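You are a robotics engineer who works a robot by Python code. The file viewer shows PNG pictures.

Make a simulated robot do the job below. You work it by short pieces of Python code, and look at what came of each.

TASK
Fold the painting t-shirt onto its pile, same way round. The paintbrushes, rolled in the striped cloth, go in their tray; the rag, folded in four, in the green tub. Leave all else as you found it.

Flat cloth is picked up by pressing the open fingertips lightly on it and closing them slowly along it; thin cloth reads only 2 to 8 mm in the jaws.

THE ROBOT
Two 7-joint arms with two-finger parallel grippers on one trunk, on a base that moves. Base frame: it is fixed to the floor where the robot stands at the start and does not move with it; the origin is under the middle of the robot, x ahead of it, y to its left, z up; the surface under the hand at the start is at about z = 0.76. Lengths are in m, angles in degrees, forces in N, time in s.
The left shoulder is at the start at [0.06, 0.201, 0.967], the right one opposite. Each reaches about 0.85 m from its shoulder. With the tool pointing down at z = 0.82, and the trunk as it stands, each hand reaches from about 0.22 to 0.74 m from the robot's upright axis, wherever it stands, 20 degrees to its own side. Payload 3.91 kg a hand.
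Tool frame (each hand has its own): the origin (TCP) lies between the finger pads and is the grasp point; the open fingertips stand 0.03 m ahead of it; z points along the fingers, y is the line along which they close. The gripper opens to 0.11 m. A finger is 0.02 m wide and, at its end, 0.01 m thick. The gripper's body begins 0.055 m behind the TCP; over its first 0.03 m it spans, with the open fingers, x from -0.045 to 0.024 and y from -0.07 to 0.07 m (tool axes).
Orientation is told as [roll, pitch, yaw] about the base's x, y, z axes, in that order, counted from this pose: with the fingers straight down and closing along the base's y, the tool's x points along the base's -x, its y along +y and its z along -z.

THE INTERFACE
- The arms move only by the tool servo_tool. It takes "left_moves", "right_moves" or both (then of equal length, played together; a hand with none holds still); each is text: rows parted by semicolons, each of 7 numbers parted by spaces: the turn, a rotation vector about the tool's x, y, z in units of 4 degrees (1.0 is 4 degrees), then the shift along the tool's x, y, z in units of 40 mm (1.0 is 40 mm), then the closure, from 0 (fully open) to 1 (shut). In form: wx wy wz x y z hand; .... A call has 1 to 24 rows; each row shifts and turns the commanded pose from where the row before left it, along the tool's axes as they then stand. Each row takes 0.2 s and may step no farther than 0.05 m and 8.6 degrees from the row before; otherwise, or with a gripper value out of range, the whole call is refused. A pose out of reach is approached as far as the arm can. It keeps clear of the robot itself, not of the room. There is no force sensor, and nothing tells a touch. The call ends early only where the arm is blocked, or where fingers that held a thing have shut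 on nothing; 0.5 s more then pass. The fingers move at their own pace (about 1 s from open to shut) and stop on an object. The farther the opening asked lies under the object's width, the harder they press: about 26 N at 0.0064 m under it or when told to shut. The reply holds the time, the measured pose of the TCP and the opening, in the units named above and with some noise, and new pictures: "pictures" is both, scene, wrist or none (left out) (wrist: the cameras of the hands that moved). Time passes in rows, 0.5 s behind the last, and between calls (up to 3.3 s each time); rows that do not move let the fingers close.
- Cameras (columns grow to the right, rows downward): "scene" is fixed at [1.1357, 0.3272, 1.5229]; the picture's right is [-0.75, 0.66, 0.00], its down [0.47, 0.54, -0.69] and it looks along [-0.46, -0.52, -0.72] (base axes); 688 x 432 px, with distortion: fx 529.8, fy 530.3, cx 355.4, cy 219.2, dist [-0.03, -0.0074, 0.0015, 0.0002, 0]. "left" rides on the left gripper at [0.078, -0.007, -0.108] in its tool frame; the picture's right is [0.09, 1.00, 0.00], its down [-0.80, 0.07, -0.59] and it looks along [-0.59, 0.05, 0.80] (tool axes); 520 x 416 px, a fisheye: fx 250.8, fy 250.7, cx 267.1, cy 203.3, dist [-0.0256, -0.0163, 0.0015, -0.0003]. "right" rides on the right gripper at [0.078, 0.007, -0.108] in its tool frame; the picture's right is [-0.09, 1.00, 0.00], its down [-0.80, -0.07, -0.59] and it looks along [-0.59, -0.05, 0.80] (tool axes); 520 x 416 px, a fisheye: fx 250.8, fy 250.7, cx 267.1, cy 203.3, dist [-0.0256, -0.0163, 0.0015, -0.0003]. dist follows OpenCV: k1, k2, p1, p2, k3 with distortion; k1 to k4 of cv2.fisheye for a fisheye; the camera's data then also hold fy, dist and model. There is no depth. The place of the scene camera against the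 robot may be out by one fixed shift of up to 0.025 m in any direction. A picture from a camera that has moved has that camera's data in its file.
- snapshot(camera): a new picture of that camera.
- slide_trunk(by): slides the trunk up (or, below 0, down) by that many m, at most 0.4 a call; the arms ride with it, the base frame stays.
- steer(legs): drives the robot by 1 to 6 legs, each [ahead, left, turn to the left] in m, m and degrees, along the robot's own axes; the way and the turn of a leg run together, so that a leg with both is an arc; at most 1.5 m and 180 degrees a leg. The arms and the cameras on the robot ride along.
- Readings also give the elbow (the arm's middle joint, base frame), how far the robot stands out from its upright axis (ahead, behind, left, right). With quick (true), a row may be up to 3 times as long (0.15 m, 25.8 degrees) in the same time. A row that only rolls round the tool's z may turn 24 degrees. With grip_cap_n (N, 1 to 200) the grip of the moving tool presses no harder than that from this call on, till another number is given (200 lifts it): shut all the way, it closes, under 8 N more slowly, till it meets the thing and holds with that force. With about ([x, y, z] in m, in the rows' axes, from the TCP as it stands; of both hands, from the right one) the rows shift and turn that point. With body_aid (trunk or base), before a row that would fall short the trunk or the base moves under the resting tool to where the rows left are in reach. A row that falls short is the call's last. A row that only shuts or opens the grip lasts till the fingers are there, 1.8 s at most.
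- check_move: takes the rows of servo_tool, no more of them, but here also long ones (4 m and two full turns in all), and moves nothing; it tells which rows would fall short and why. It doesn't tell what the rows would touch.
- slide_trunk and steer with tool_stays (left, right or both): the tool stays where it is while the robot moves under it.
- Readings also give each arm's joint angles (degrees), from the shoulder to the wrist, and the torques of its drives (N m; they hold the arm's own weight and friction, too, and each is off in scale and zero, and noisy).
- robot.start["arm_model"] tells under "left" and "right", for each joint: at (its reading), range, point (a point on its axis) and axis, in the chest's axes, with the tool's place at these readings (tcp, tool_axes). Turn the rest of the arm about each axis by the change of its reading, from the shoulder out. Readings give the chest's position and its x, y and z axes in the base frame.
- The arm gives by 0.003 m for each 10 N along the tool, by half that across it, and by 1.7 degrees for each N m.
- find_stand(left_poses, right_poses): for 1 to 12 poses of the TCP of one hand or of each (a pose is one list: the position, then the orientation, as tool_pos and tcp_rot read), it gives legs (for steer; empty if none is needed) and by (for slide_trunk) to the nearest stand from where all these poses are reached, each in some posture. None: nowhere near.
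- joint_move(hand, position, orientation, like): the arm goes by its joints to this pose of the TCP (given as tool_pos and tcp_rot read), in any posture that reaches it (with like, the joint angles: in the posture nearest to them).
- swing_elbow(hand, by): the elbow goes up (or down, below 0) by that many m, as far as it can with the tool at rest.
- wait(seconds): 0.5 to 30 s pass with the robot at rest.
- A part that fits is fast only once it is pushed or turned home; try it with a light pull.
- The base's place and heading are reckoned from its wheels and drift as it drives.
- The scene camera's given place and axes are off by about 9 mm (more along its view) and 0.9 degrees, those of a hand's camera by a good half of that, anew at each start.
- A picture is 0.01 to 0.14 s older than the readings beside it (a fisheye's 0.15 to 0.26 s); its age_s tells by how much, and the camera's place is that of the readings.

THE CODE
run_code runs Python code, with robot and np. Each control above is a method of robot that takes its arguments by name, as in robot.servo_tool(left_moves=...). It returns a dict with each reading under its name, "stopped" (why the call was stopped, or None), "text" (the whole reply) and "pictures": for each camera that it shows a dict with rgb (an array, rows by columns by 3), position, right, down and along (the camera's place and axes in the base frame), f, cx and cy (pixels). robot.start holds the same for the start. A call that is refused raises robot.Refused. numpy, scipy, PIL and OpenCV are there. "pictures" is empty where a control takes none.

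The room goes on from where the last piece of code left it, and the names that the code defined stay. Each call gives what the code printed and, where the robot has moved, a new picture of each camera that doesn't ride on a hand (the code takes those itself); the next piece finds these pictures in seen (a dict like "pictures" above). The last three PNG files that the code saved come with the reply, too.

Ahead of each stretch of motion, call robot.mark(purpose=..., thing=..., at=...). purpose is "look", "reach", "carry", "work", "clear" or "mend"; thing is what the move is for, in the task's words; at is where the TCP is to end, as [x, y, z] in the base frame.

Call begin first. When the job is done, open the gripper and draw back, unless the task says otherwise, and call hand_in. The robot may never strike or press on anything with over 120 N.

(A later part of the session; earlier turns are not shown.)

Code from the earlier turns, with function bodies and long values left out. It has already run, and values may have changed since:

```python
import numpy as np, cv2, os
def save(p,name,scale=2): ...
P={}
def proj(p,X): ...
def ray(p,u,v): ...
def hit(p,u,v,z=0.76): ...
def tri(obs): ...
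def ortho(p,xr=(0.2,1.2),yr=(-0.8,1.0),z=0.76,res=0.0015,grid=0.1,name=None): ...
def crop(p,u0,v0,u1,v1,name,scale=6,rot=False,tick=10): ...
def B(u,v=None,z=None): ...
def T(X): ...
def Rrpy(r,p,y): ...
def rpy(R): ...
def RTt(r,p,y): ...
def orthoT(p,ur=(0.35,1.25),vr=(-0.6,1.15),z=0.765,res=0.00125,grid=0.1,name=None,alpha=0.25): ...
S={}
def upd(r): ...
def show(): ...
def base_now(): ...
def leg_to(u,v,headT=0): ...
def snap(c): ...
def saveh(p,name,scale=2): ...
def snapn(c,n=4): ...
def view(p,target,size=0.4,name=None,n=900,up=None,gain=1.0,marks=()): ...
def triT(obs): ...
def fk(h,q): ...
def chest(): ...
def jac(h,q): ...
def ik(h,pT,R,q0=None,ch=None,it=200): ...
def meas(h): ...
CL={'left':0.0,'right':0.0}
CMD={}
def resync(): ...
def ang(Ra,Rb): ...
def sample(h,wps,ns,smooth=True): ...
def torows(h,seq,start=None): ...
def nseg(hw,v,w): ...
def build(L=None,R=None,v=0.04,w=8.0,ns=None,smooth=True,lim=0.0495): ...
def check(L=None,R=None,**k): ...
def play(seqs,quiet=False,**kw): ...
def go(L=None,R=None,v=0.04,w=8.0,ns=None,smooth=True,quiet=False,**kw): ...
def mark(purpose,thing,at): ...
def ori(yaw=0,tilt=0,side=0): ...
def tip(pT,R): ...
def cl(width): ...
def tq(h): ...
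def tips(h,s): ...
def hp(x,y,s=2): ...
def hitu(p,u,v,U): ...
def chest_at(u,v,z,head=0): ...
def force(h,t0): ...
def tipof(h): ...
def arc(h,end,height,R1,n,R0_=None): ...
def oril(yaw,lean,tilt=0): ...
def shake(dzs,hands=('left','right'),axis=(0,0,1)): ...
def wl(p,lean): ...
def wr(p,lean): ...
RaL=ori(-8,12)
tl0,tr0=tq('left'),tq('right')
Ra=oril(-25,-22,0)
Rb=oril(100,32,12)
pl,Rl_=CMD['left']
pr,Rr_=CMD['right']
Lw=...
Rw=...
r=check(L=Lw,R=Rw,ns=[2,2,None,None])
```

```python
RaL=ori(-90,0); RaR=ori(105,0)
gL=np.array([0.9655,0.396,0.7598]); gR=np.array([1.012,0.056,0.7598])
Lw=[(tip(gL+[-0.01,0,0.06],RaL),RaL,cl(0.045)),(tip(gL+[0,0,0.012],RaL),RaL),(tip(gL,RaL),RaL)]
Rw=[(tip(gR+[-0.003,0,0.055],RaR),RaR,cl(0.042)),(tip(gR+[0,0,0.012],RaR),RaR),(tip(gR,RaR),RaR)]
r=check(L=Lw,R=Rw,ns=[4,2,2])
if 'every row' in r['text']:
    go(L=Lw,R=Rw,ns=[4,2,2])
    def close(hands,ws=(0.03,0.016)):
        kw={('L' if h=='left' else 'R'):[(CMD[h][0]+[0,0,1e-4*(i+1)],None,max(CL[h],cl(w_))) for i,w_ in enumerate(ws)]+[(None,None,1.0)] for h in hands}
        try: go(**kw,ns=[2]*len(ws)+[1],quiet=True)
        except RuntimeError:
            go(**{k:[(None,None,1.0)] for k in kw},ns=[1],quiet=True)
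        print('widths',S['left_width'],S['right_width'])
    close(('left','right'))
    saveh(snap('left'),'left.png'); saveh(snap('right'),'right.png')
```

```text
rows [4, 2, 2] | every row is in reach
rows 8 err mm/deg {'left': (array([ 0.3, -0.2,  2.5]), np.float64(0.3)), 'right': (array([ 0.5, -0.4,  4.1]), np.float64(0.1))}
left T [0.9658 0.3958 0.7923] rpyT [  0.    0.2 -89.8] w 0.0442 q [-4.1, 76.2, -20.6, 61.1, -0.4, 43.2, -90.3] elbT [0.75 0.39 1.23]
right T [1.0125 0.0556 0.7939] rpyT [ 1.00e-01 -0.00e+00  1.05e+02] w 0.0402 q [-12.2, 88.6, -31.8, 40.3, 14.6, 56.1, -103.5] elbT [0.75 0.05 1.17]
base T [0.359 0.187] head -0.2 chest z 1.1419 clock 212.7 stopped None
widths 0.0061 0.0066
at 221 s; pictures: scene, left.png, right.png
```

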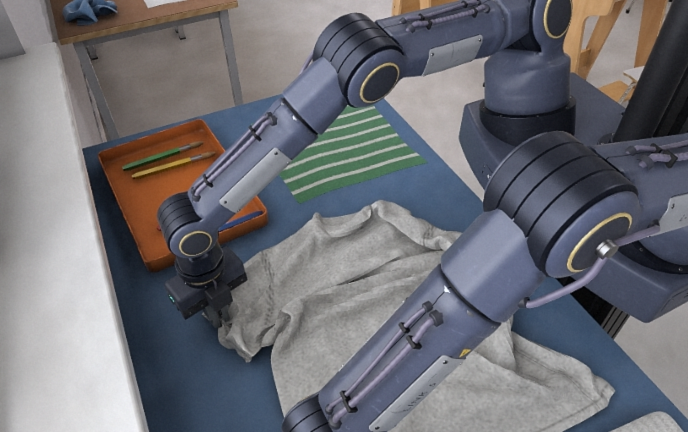

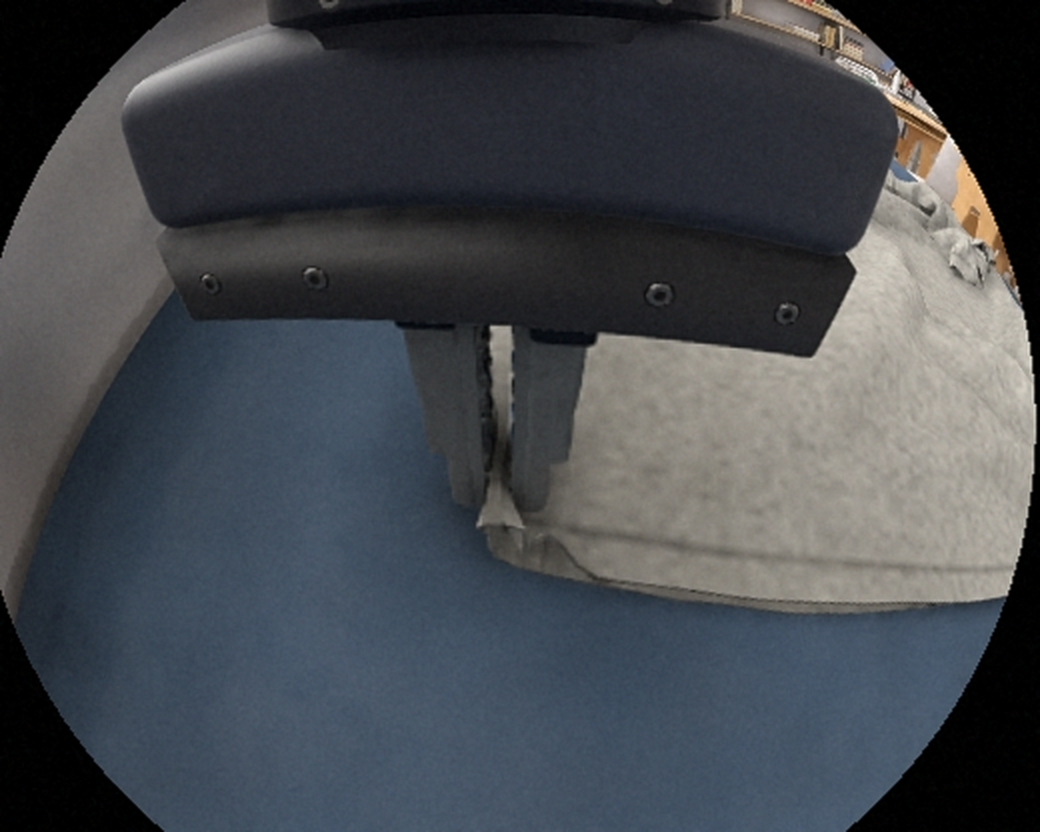

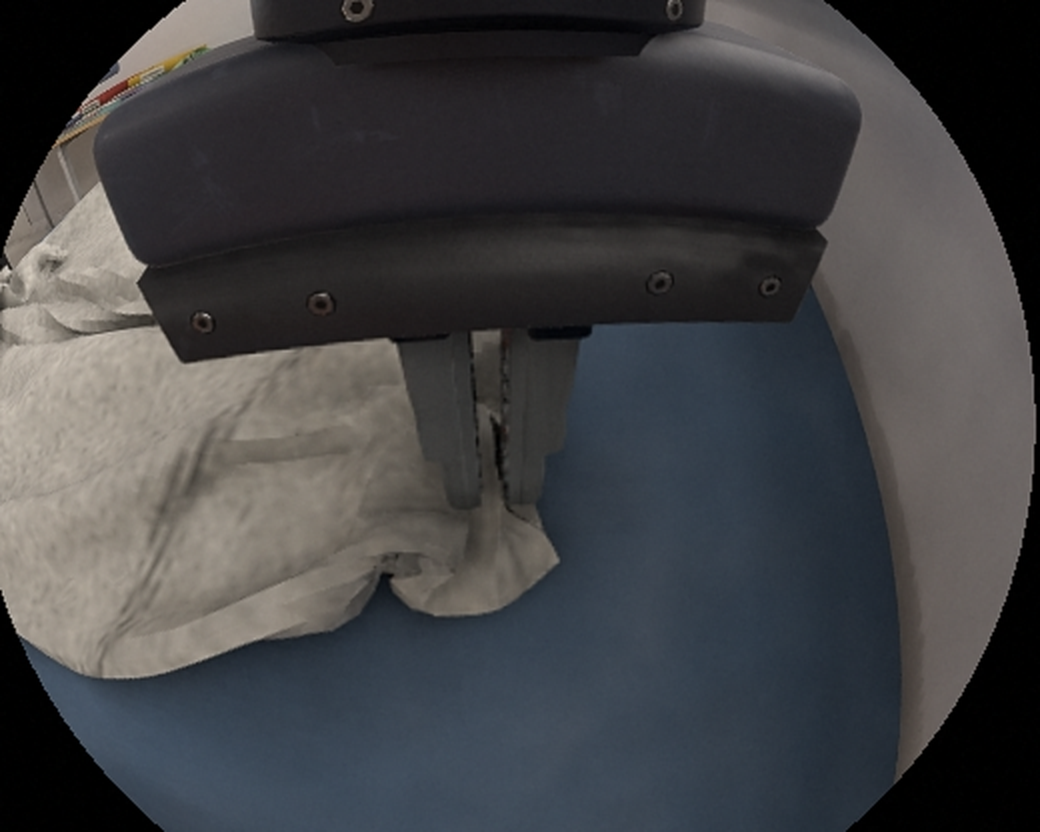

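```python
snap('scene'); save(P['scene'],'s.png')
snap('left'); saveh(P['left'],'l.png')
snap('right'); saveh(P['right'],'r.png')
show()
```

```text
left T [0.9638 0.3954 0.7922] rpyT [ -0.3   0.  -90.1] w 0.0061 q [-4.0, 76.2, -20.4, 61.1, -0.4, 43.5, -90.7] elbT [0.75 0.39 1.23]
right T [1.0111 0.0549 0.7934] rpyT [ 3.000e-01 -1.000e-01  1.052e+02] w 0.0066 q [-12.1, 88.7, -31.6, 40.2, 14.4, 56.3, -103.7] elbT [0.75 0.05 1.17]
base T [0.359 0.187] head -0.2 chest z 1.1416 clock 220.7 stopped None
at 221 s; pictures: s.png, l.png, r.png
```

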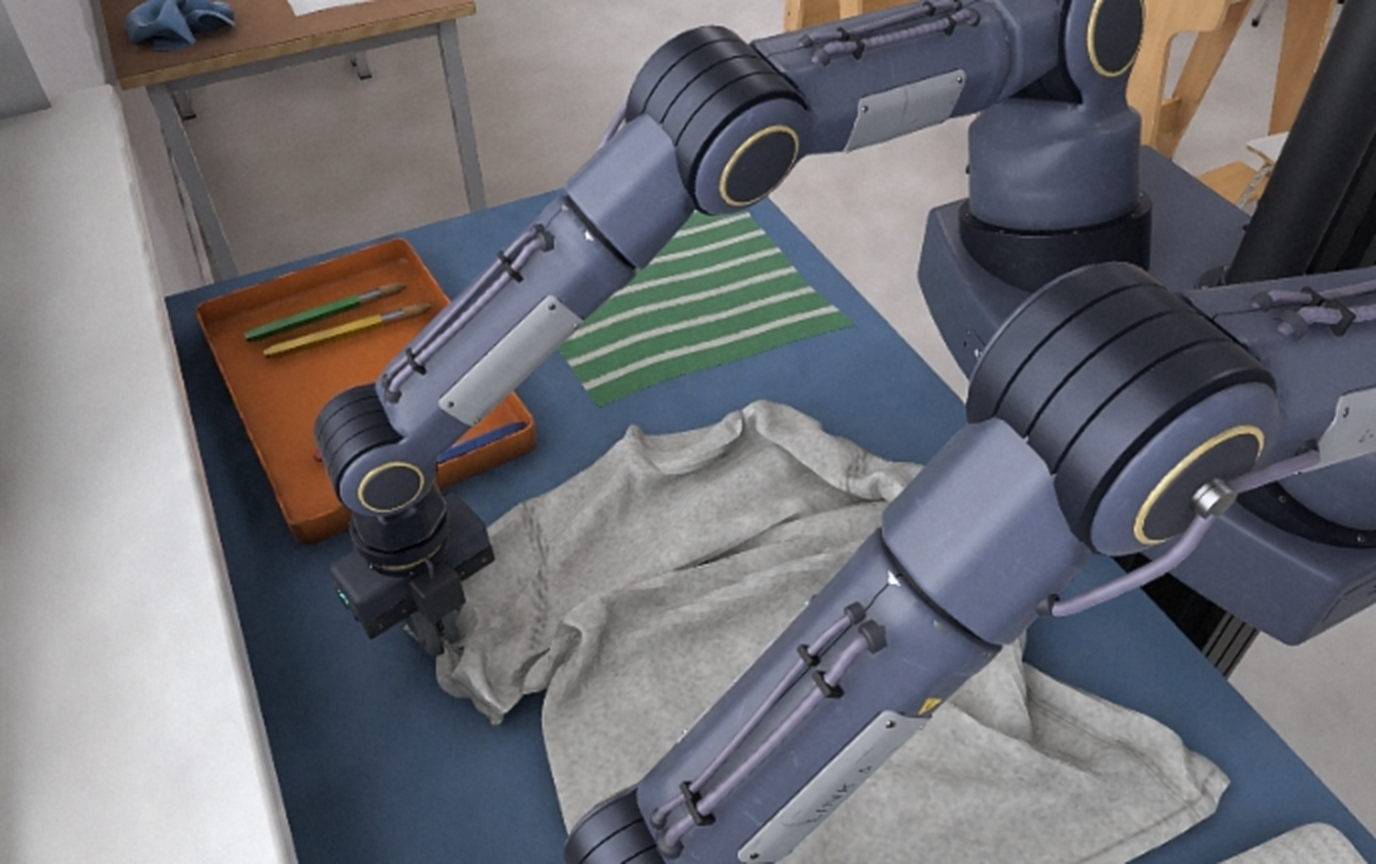

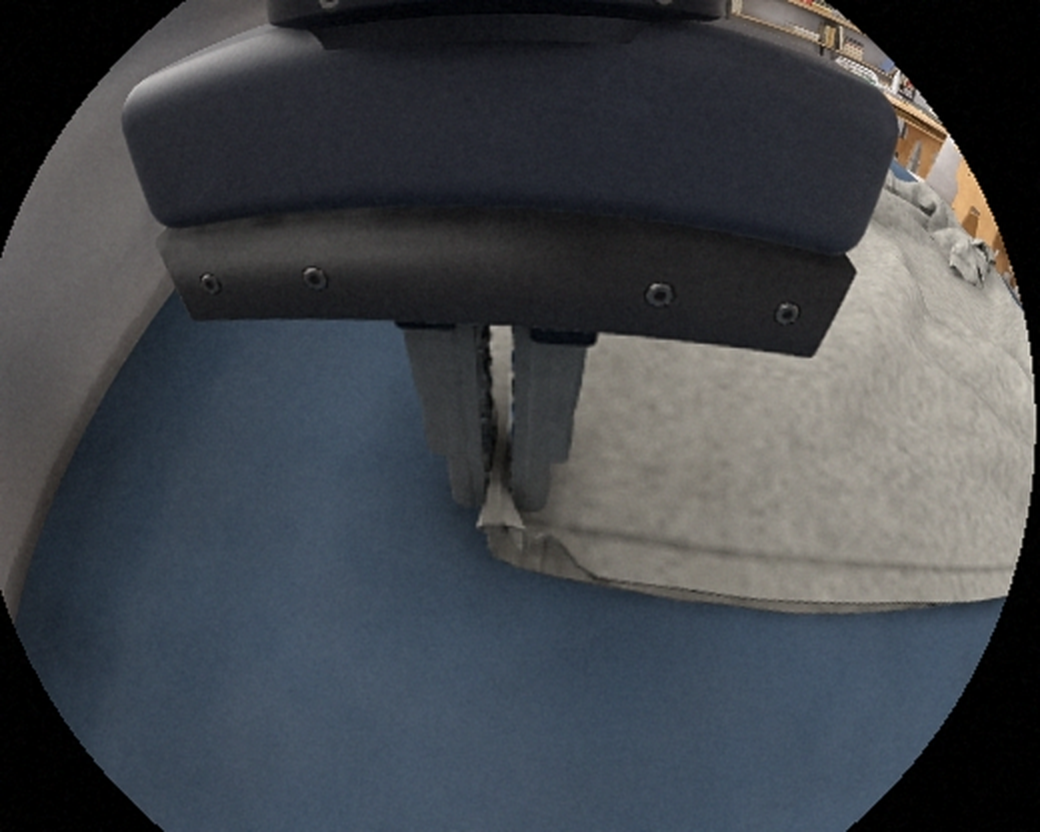

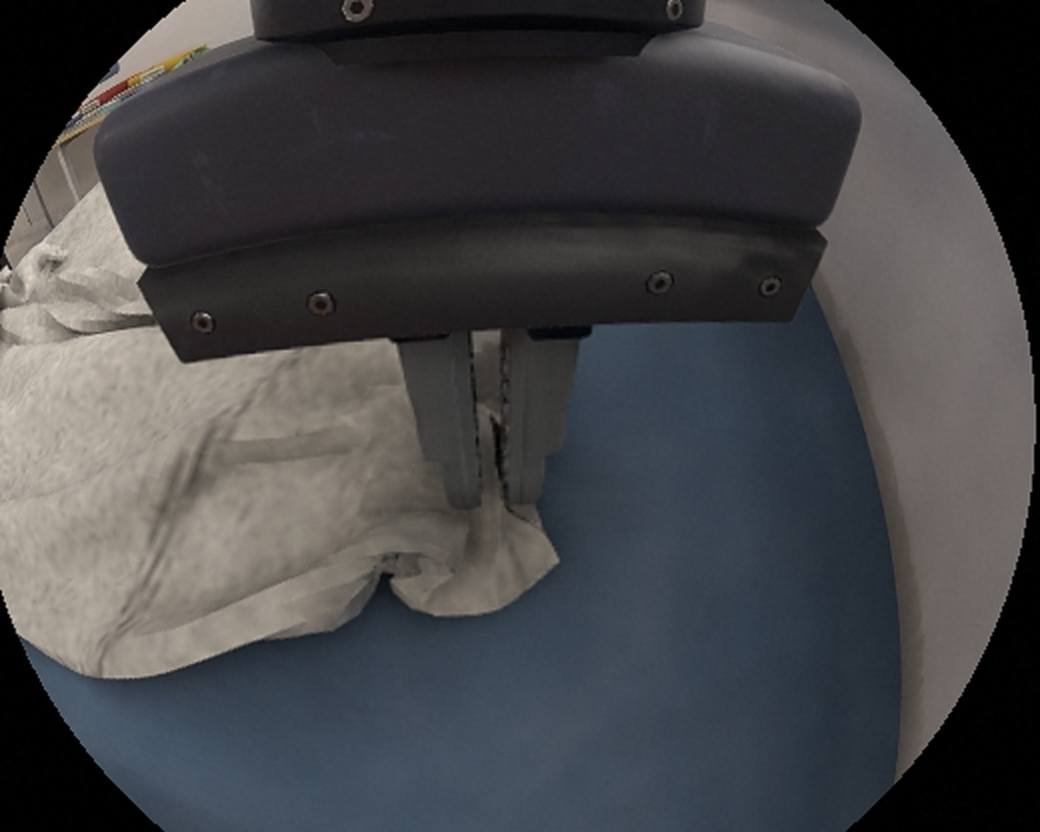

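```python
Rl=oril(-90,10); Rr=oril(100,15)
Lw=[(tip((0.955,0.40,0.80),ori(-90,0)),ori(-90,0)),(tip((0.88,0.42,0.98),Rl),Rl)]
Rw=[(tip((1.0,0.05,0.80),ori(105,0)),ori(105,0)),(tip((0.91,-0.01,1.03),Rr),Rr)]
r=check(L=Lw,R=Rw)
if 'every row' in r['text']:
    mark('mend','painting t-shirt',Lw[-1][0])
    go(L=Lw,R=Rw,v=0.035)
    snap('scene'); save(P['scene'],'s.png')
    snap('left'); saveh(P['left'],'l.png')
    snap('right'); saveh(P['right'],'r.png')
```

```text
rows [2, 7] | every row is in reach
rows 10 err mm/deg {'left': (array([-0.8, -0.6,  0.2]), np.float64(0.2)), 'right': (array([-0.2, -0.3, -0.3]), np.float64(0.2))}
left T [0.874  0.4194 1.0097] rpyT [  9.9  -0.2 -90.1] w 0.0035 q [-19.0, 35.1, -27.3, 99.2, -6.2, 37.7, -89.6] elbT [0.61 0.42 1.42]
right T [ 0.902  -0.0103  1.0587] rpyT [-14.8   2.6  99.5] w 0.0027 q [-37.4, 38.8, -45.7, 94.7, 10.1, 40.8, -107.0] elbT [0.59 0.02 1.43]
base T [0.359 0.187] head -0.2 chest z 1.141 clock 223.2 stopped None
at 224 s; pictures: scene, s.png, l.png, r.png
```

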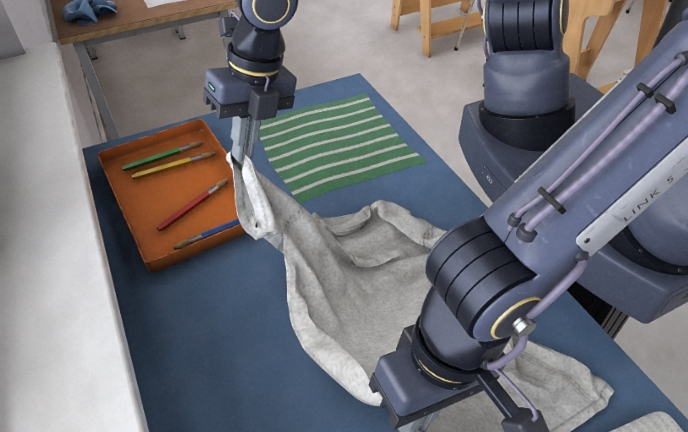

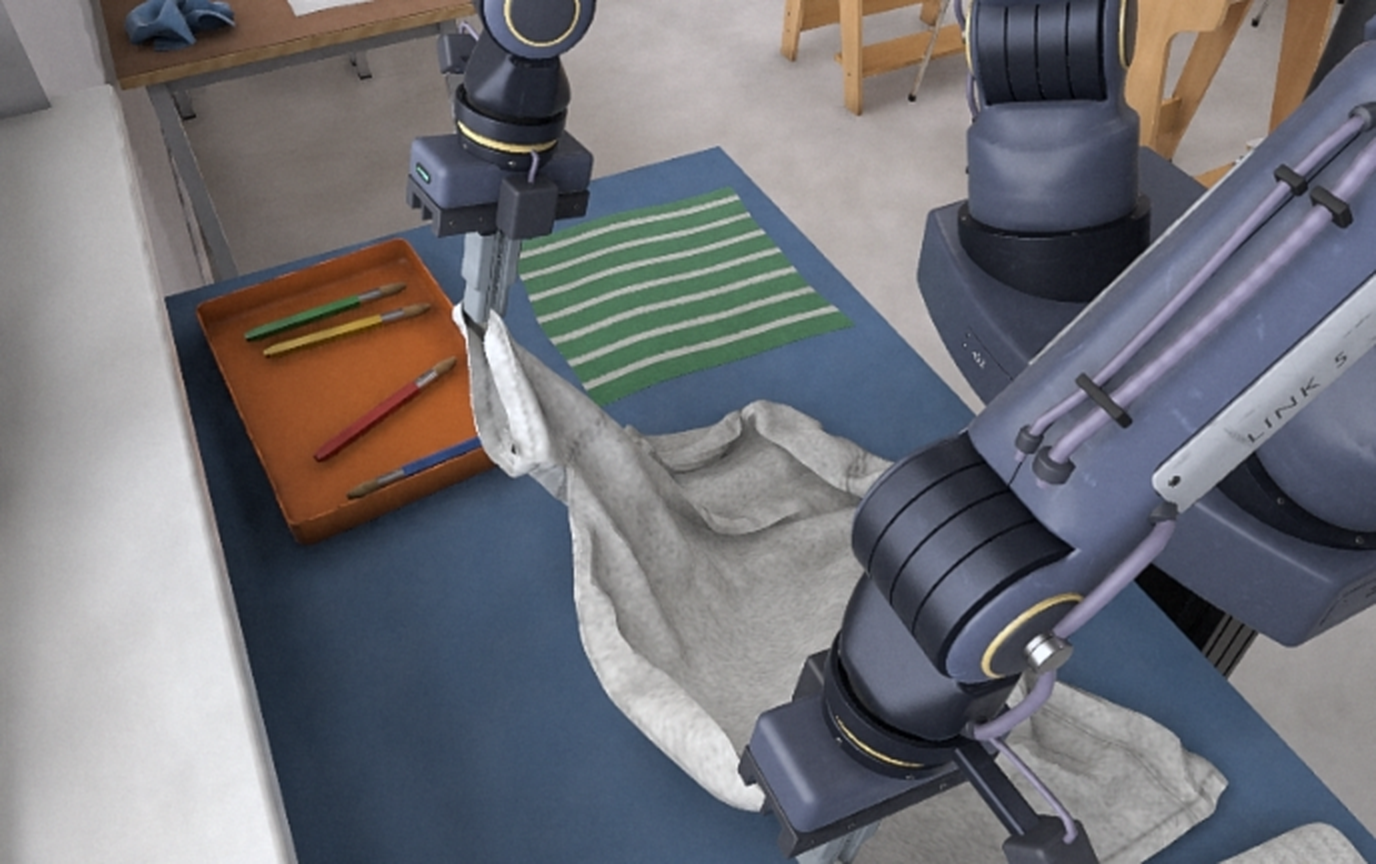

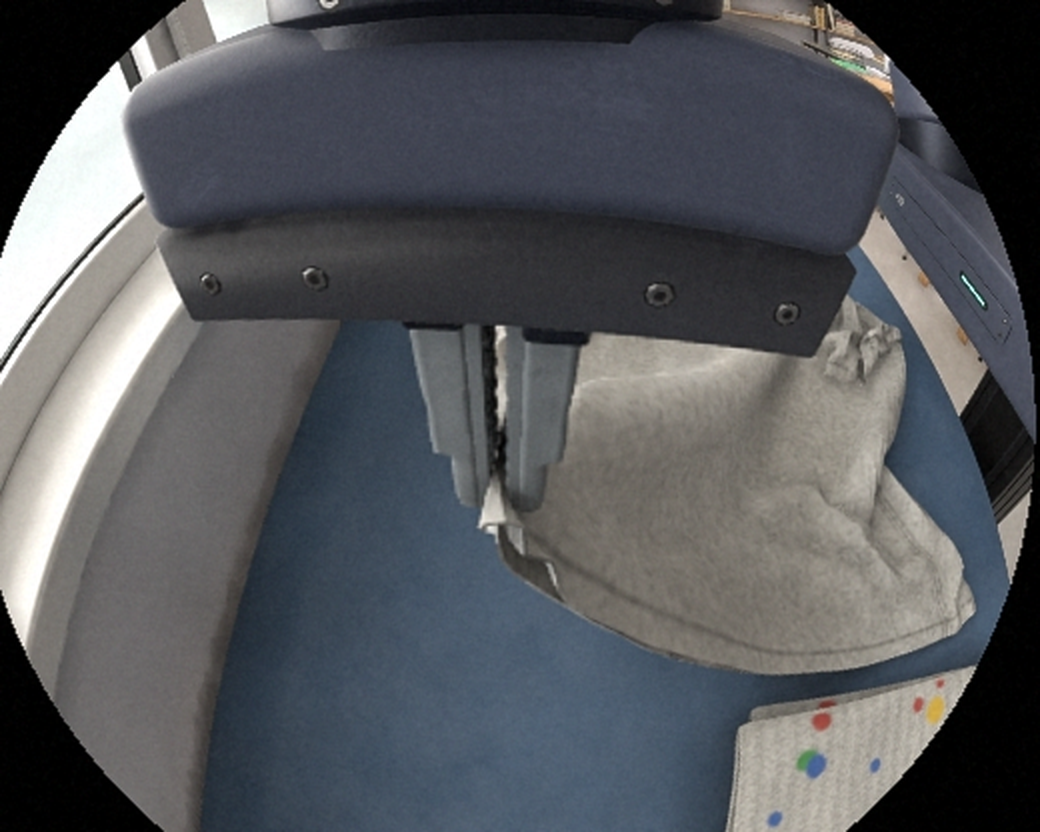

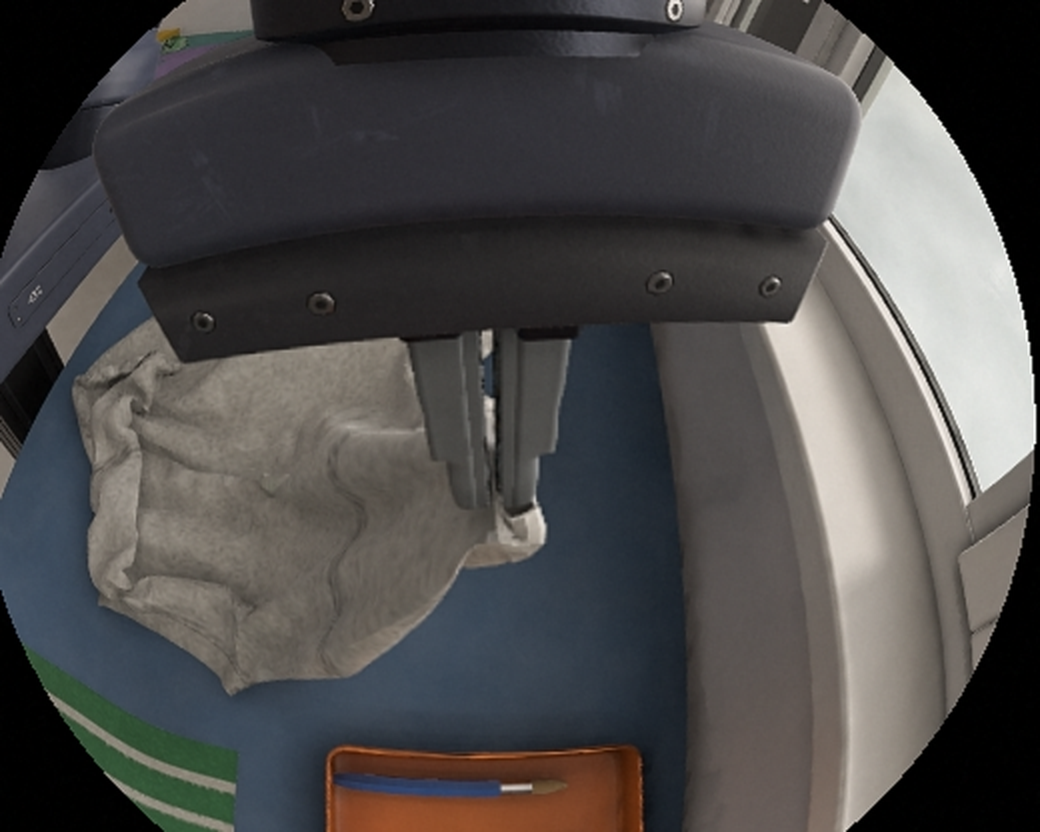

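```python
Rl=oril(-90,45); Rr=oril(92,55)
Lw=[(tip((0.80,0.43,1.17),oril(-90,28)),oril(-90,28)),(tip((0.72,0.43,1.36),Rl),Rl)]
Rw=[(tip((0.81,-0.035,1.235),oril(96,35)),oril(96,35)),(tip((0.72,-0.04,1.43),Rr),Rr)]
r=check(L=Lw,R=Rw)
if 'every row' in r['text']:
    mark('mend','painting t-shirt',Lw[-1][0])
    go(L=Lw,R=Rw,v=0.04)
    snap('scene'); save(P['scene'],'s.png')
    snap('left'); saveh(P['left'],'l.png')
    snap('right'); saveh(P['right'],'r.png')
```

```text
rows [6, 6] | every row is in reach
rows 12 err mm/deg {'left': (array([-1.5, -0.9, -0.2]), np.float64(0.3)), 'right': (array([-1.7, -1.4, -0.2]), np.float64(0.2))}
left T [0.6973 0.4291 1.381 ] rpyT [ 44.9   0.3 -89.9] w 0.0034 q [-48.5, -25.6, -6.6, 102.4, -45.0, 78.4, -57.0] elbT [0.33 0.6  1.39]
right T [ 0.6937 -0.0414  1.447 ] rpyT [-54.9   1.6  91.3] w 0.0026 q [-79.9, -25.7, -15.2, 95.7, -62.1, 90.1, -48.9] elbT [ 0.39 -0.25  1.38]
base T [0.359 0.187] head -0.2 chest z 1.1417 clock 227.1 stopped None
at 230 s; pictures: scene, s.png, l.png, r.png
```

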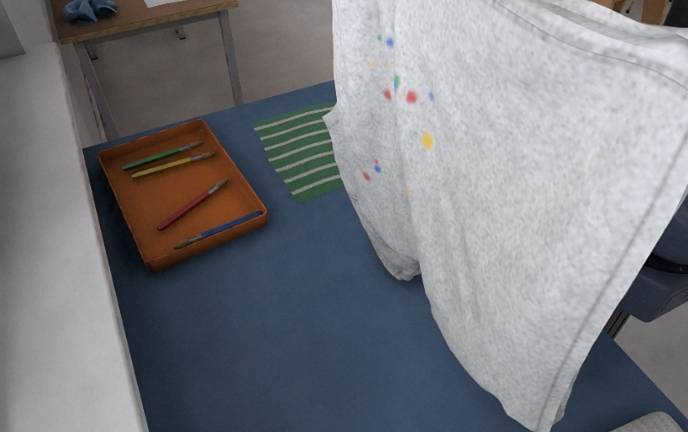

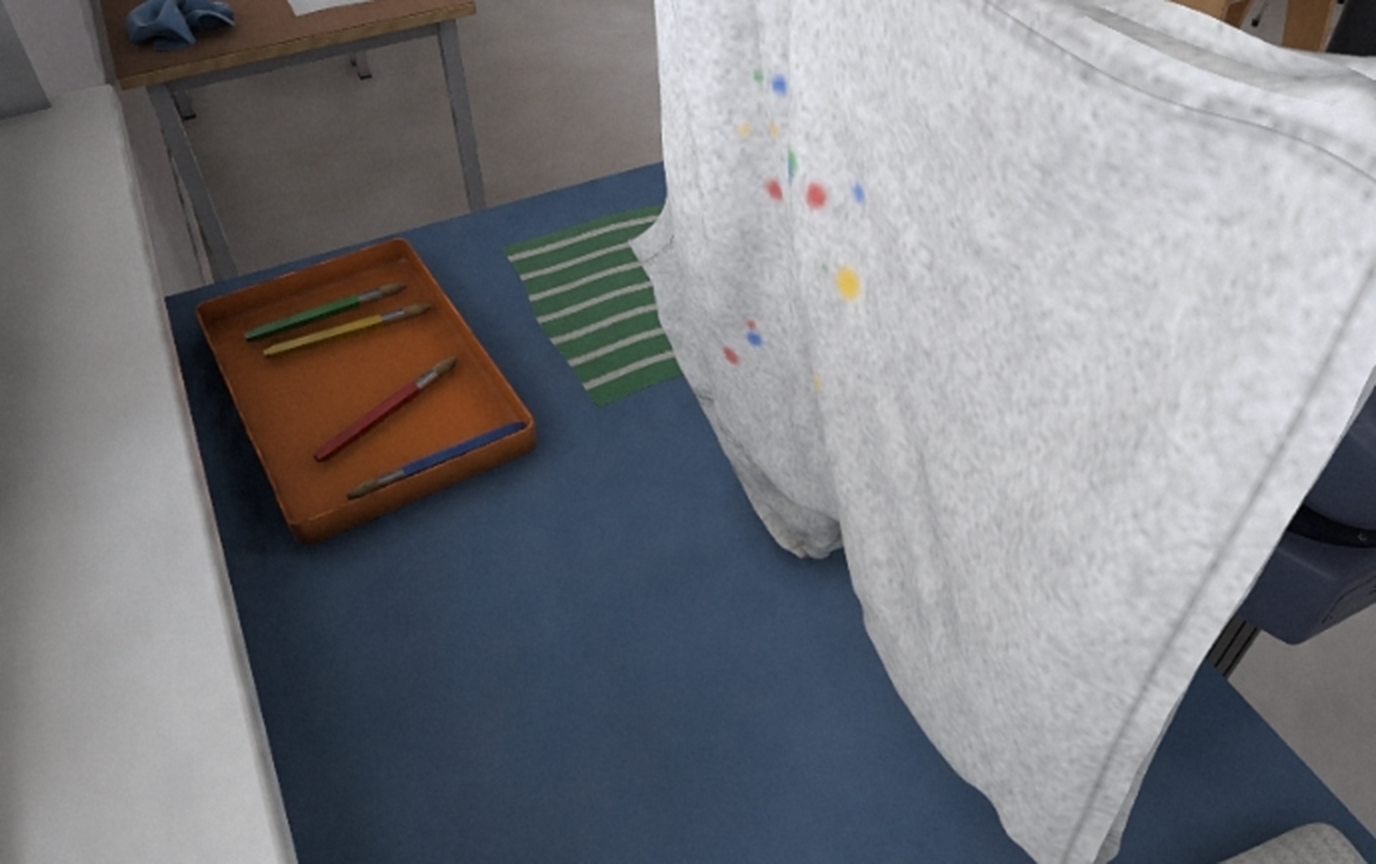

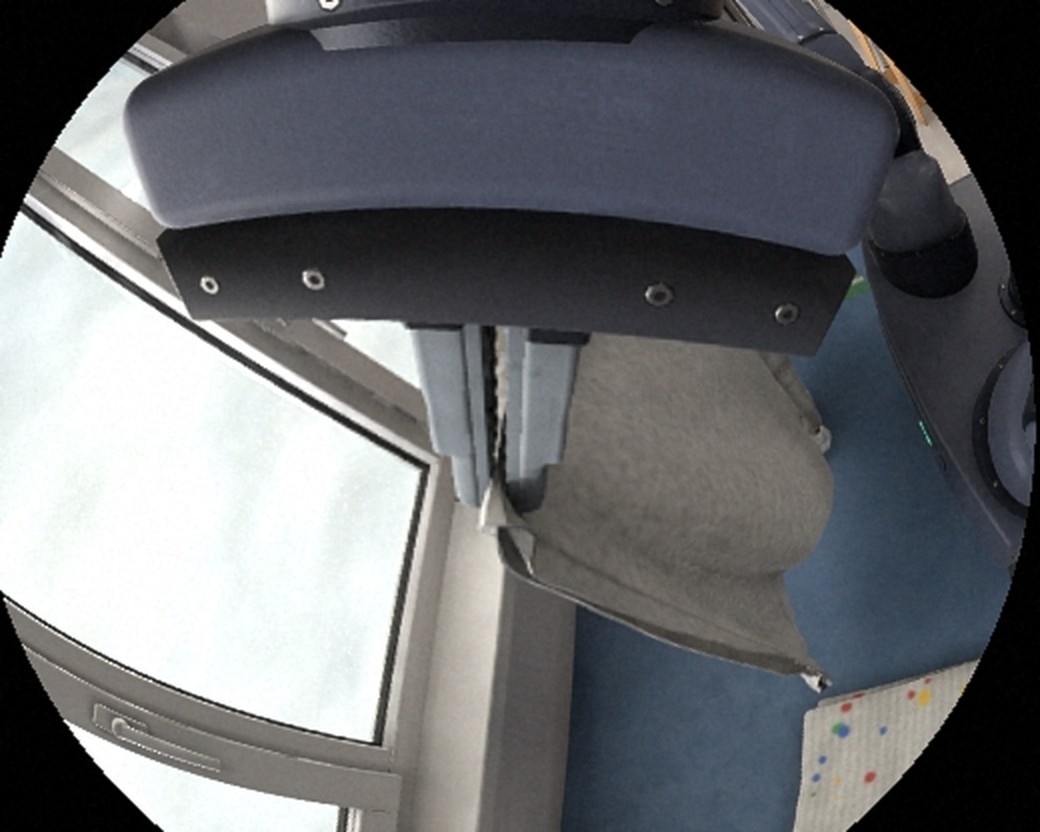

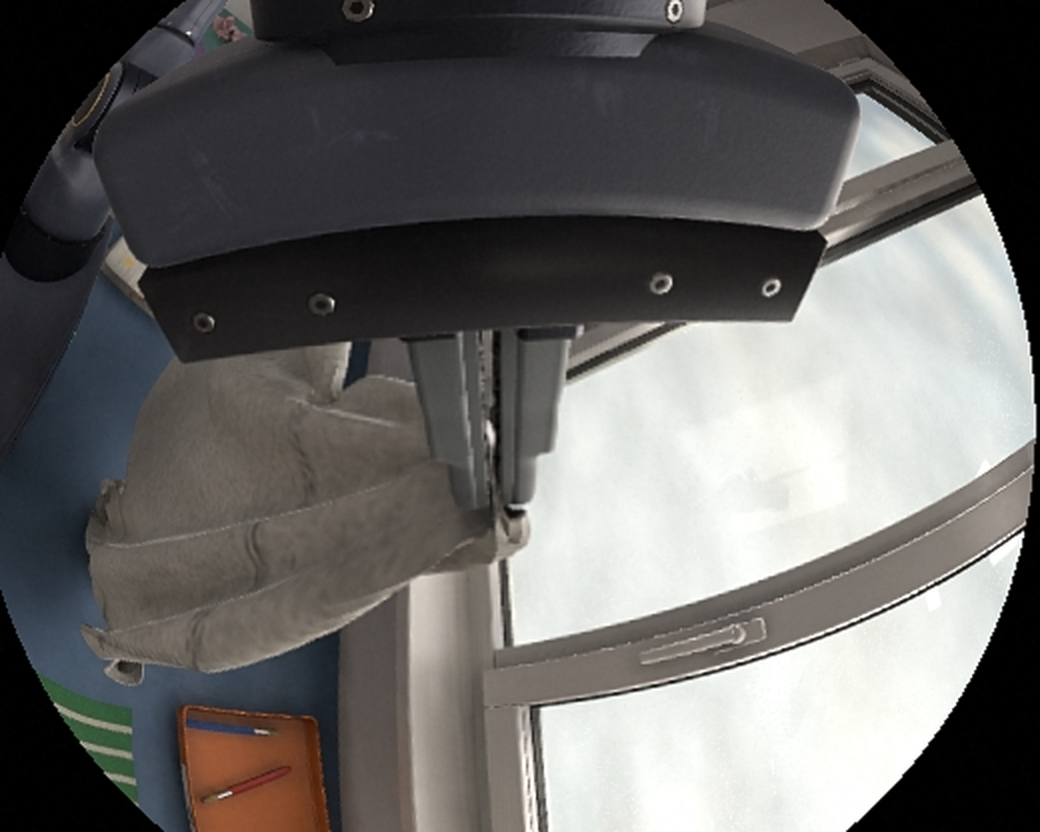

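```python
ps=snapn('scene',4); pl=snapn('left',4); pr=snapn('right',4)
q1=view(ps,(0.68,0.03,0.88),0.45,'a.png',gain=1.5)
q2=view(pl,(0.68,0.1,0.85),0.6,'b.png',gain=1.3)
q3=view(pr,(0.68,0.0,0.85),0.6,'c.png',gain=1.3)
```

```text
at 231 s; pictures: a.png, b.png, c.png
```

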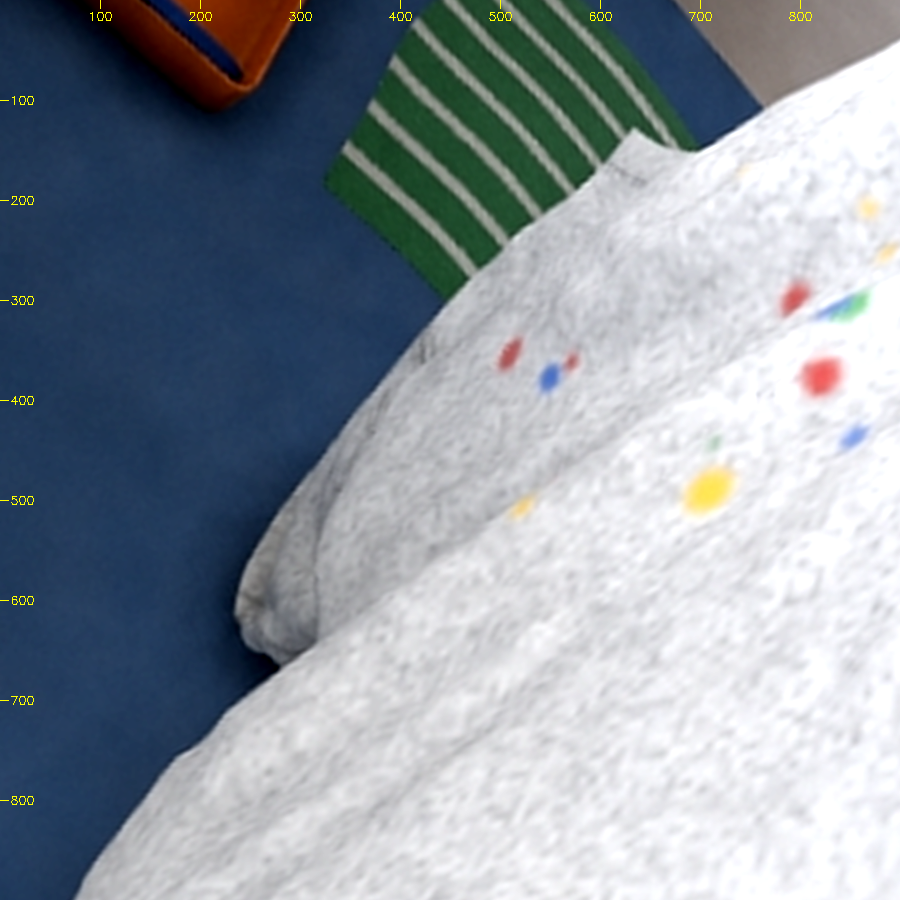

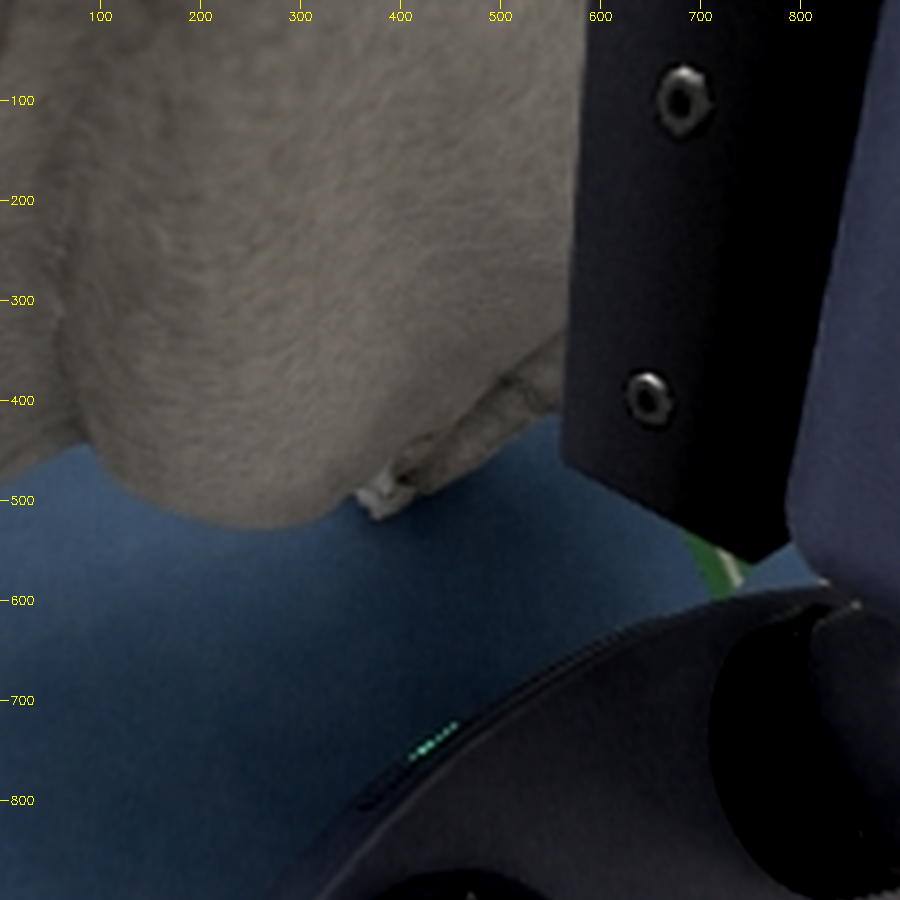

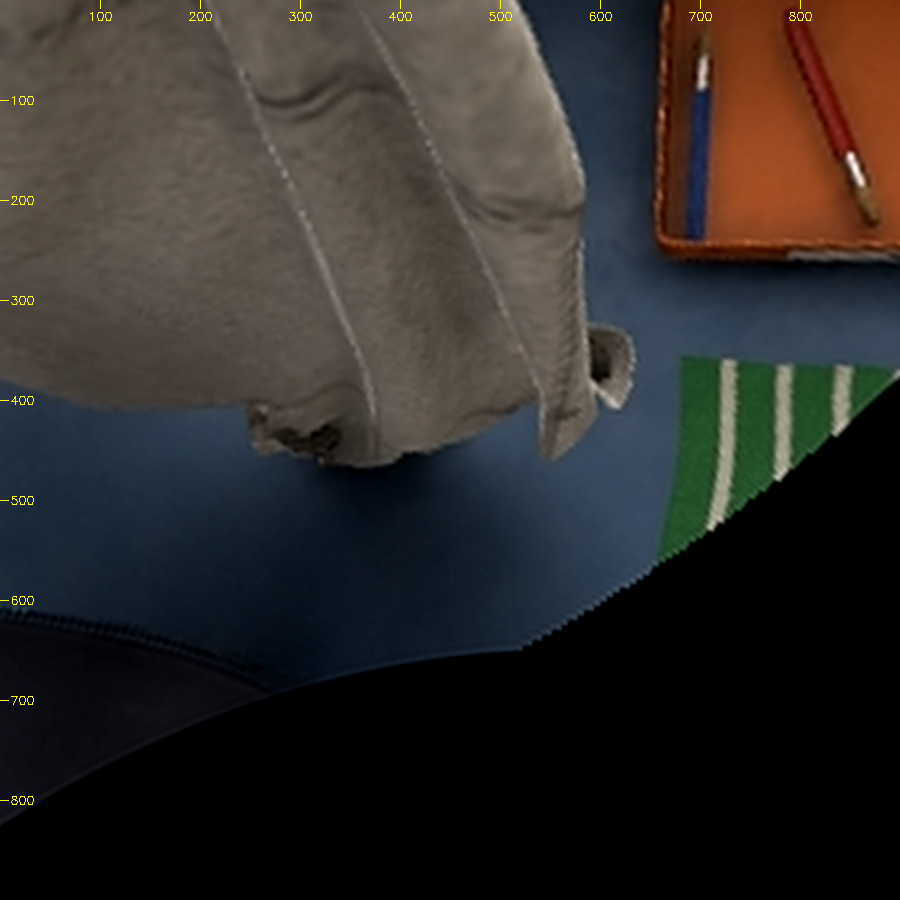

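```python
print(triT([(q2,378,505),(q3,260,440)]))
print(triT([(q1,275,660),(q2,378,505),(q3,260,440)]))
print('collar',triT([(q1,632,130),(q3,615,405)]), triT([(q1,632,130),(q3,628,345)]))
print('hemcorner',triT([(ps,545,445),(pl,*hp(820,685))]))
q4=view(pl,(0.7,0.35,0.9),0.6,'a.png',gain=1.3)
q5=view(pr,(0.7,0.1,1.25),0.6,'b.png',gain=1.3)
```

```text
(array([0.6712, 0.1468, 0.8125]), array([0.0011, 0.0011]))
(array([0.6732, 0.1459, 0.8092]), array([0.0038, 0.0029, 0.0022]))
collar (array([ 0.7117, -0.1126,  0.9797]), array([0.0127, 0.0127])) (array([ 0.7289, -0.1082,  0.9905]), array([0.0017, 0.0017]))
hemcorner (array([0.7163, 0.4773, 0.897 ]), array([0.0073, 0.0073]))
at 231 s; pictures: a.png, b.png
```

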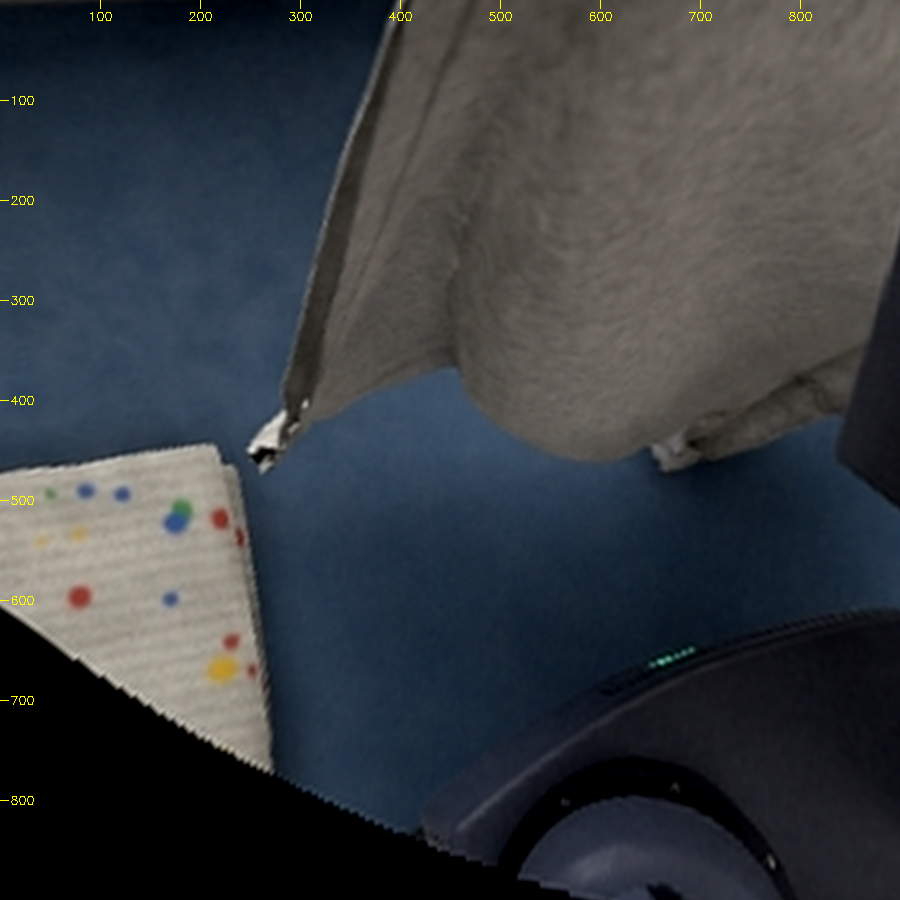

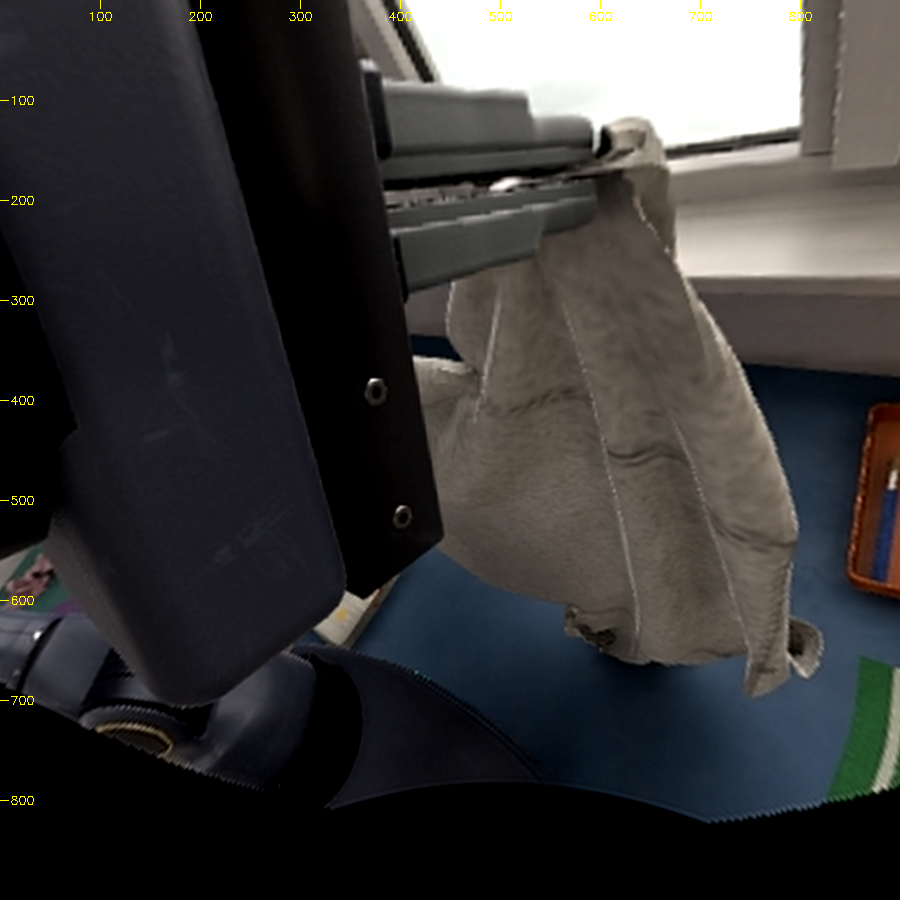

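```python
mark('mend','painting t-shirt',(0.51,0.405,1.38))
upd(robot.steer(legs=[leg_to(0.17,0.165,0)])); resync(); show()
save(S['pictures']['scene'],'s.png') if 'scene' in S.get('pictures',{}) else None
print(tipof('left'),tipof('right'))
```

```text
left T [0.5084 0.4079 1.3813] rpyT [ 45.2   0.1 -89.8] w 0.0034 q [-48.5, -25.9, -6.5, 102.6, -45.0, 78.1, -56.8] elbT [0.14 0.57 1.39]
right T [ 0.5063 -0.0625  1.4469] rpyT [-55.    1.7  91.4] w 0.0026 q [-79.9, -25.8, -15.2, 95.8, -62.1, 90.0, -48.9] elbT [ 0.21 -0.28  1.38]
base T [0.172 0.168] head -0.1 chest z 1.1417 clock 233.3 stopped None
[0.5296663  0.40798281 1.36016101] [ 0.53088377 -0.06241975  1.42970028]
at 234 s; pictures: scene
```

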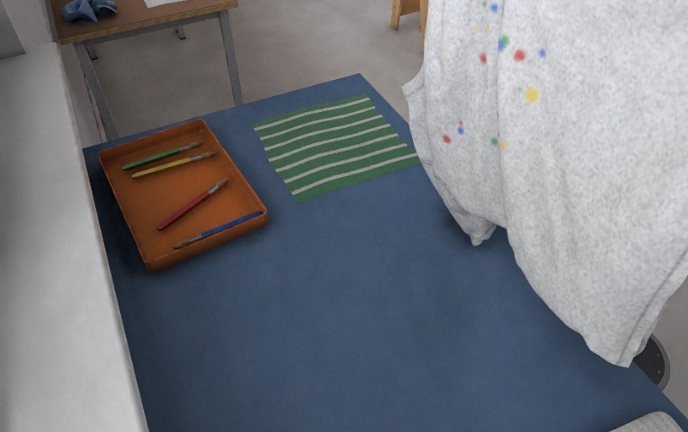

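```python
ps=snapn('scene',3); pl=snapn('left',3); pr=snapn('right',3)
q1=view(ps,(0.5,0.15,0.9),0.8,'a.png',gain=1.3)
q2=view(pl,(0.5,0.25,0.85),0.7,'b.png',gain=1.3)
q3=view(pr,(0.5,0.0,0.85),0.7,'c.png',gain=1.3)
```

```text
at 239 s; pictures: a.png, b.png, c.png
```

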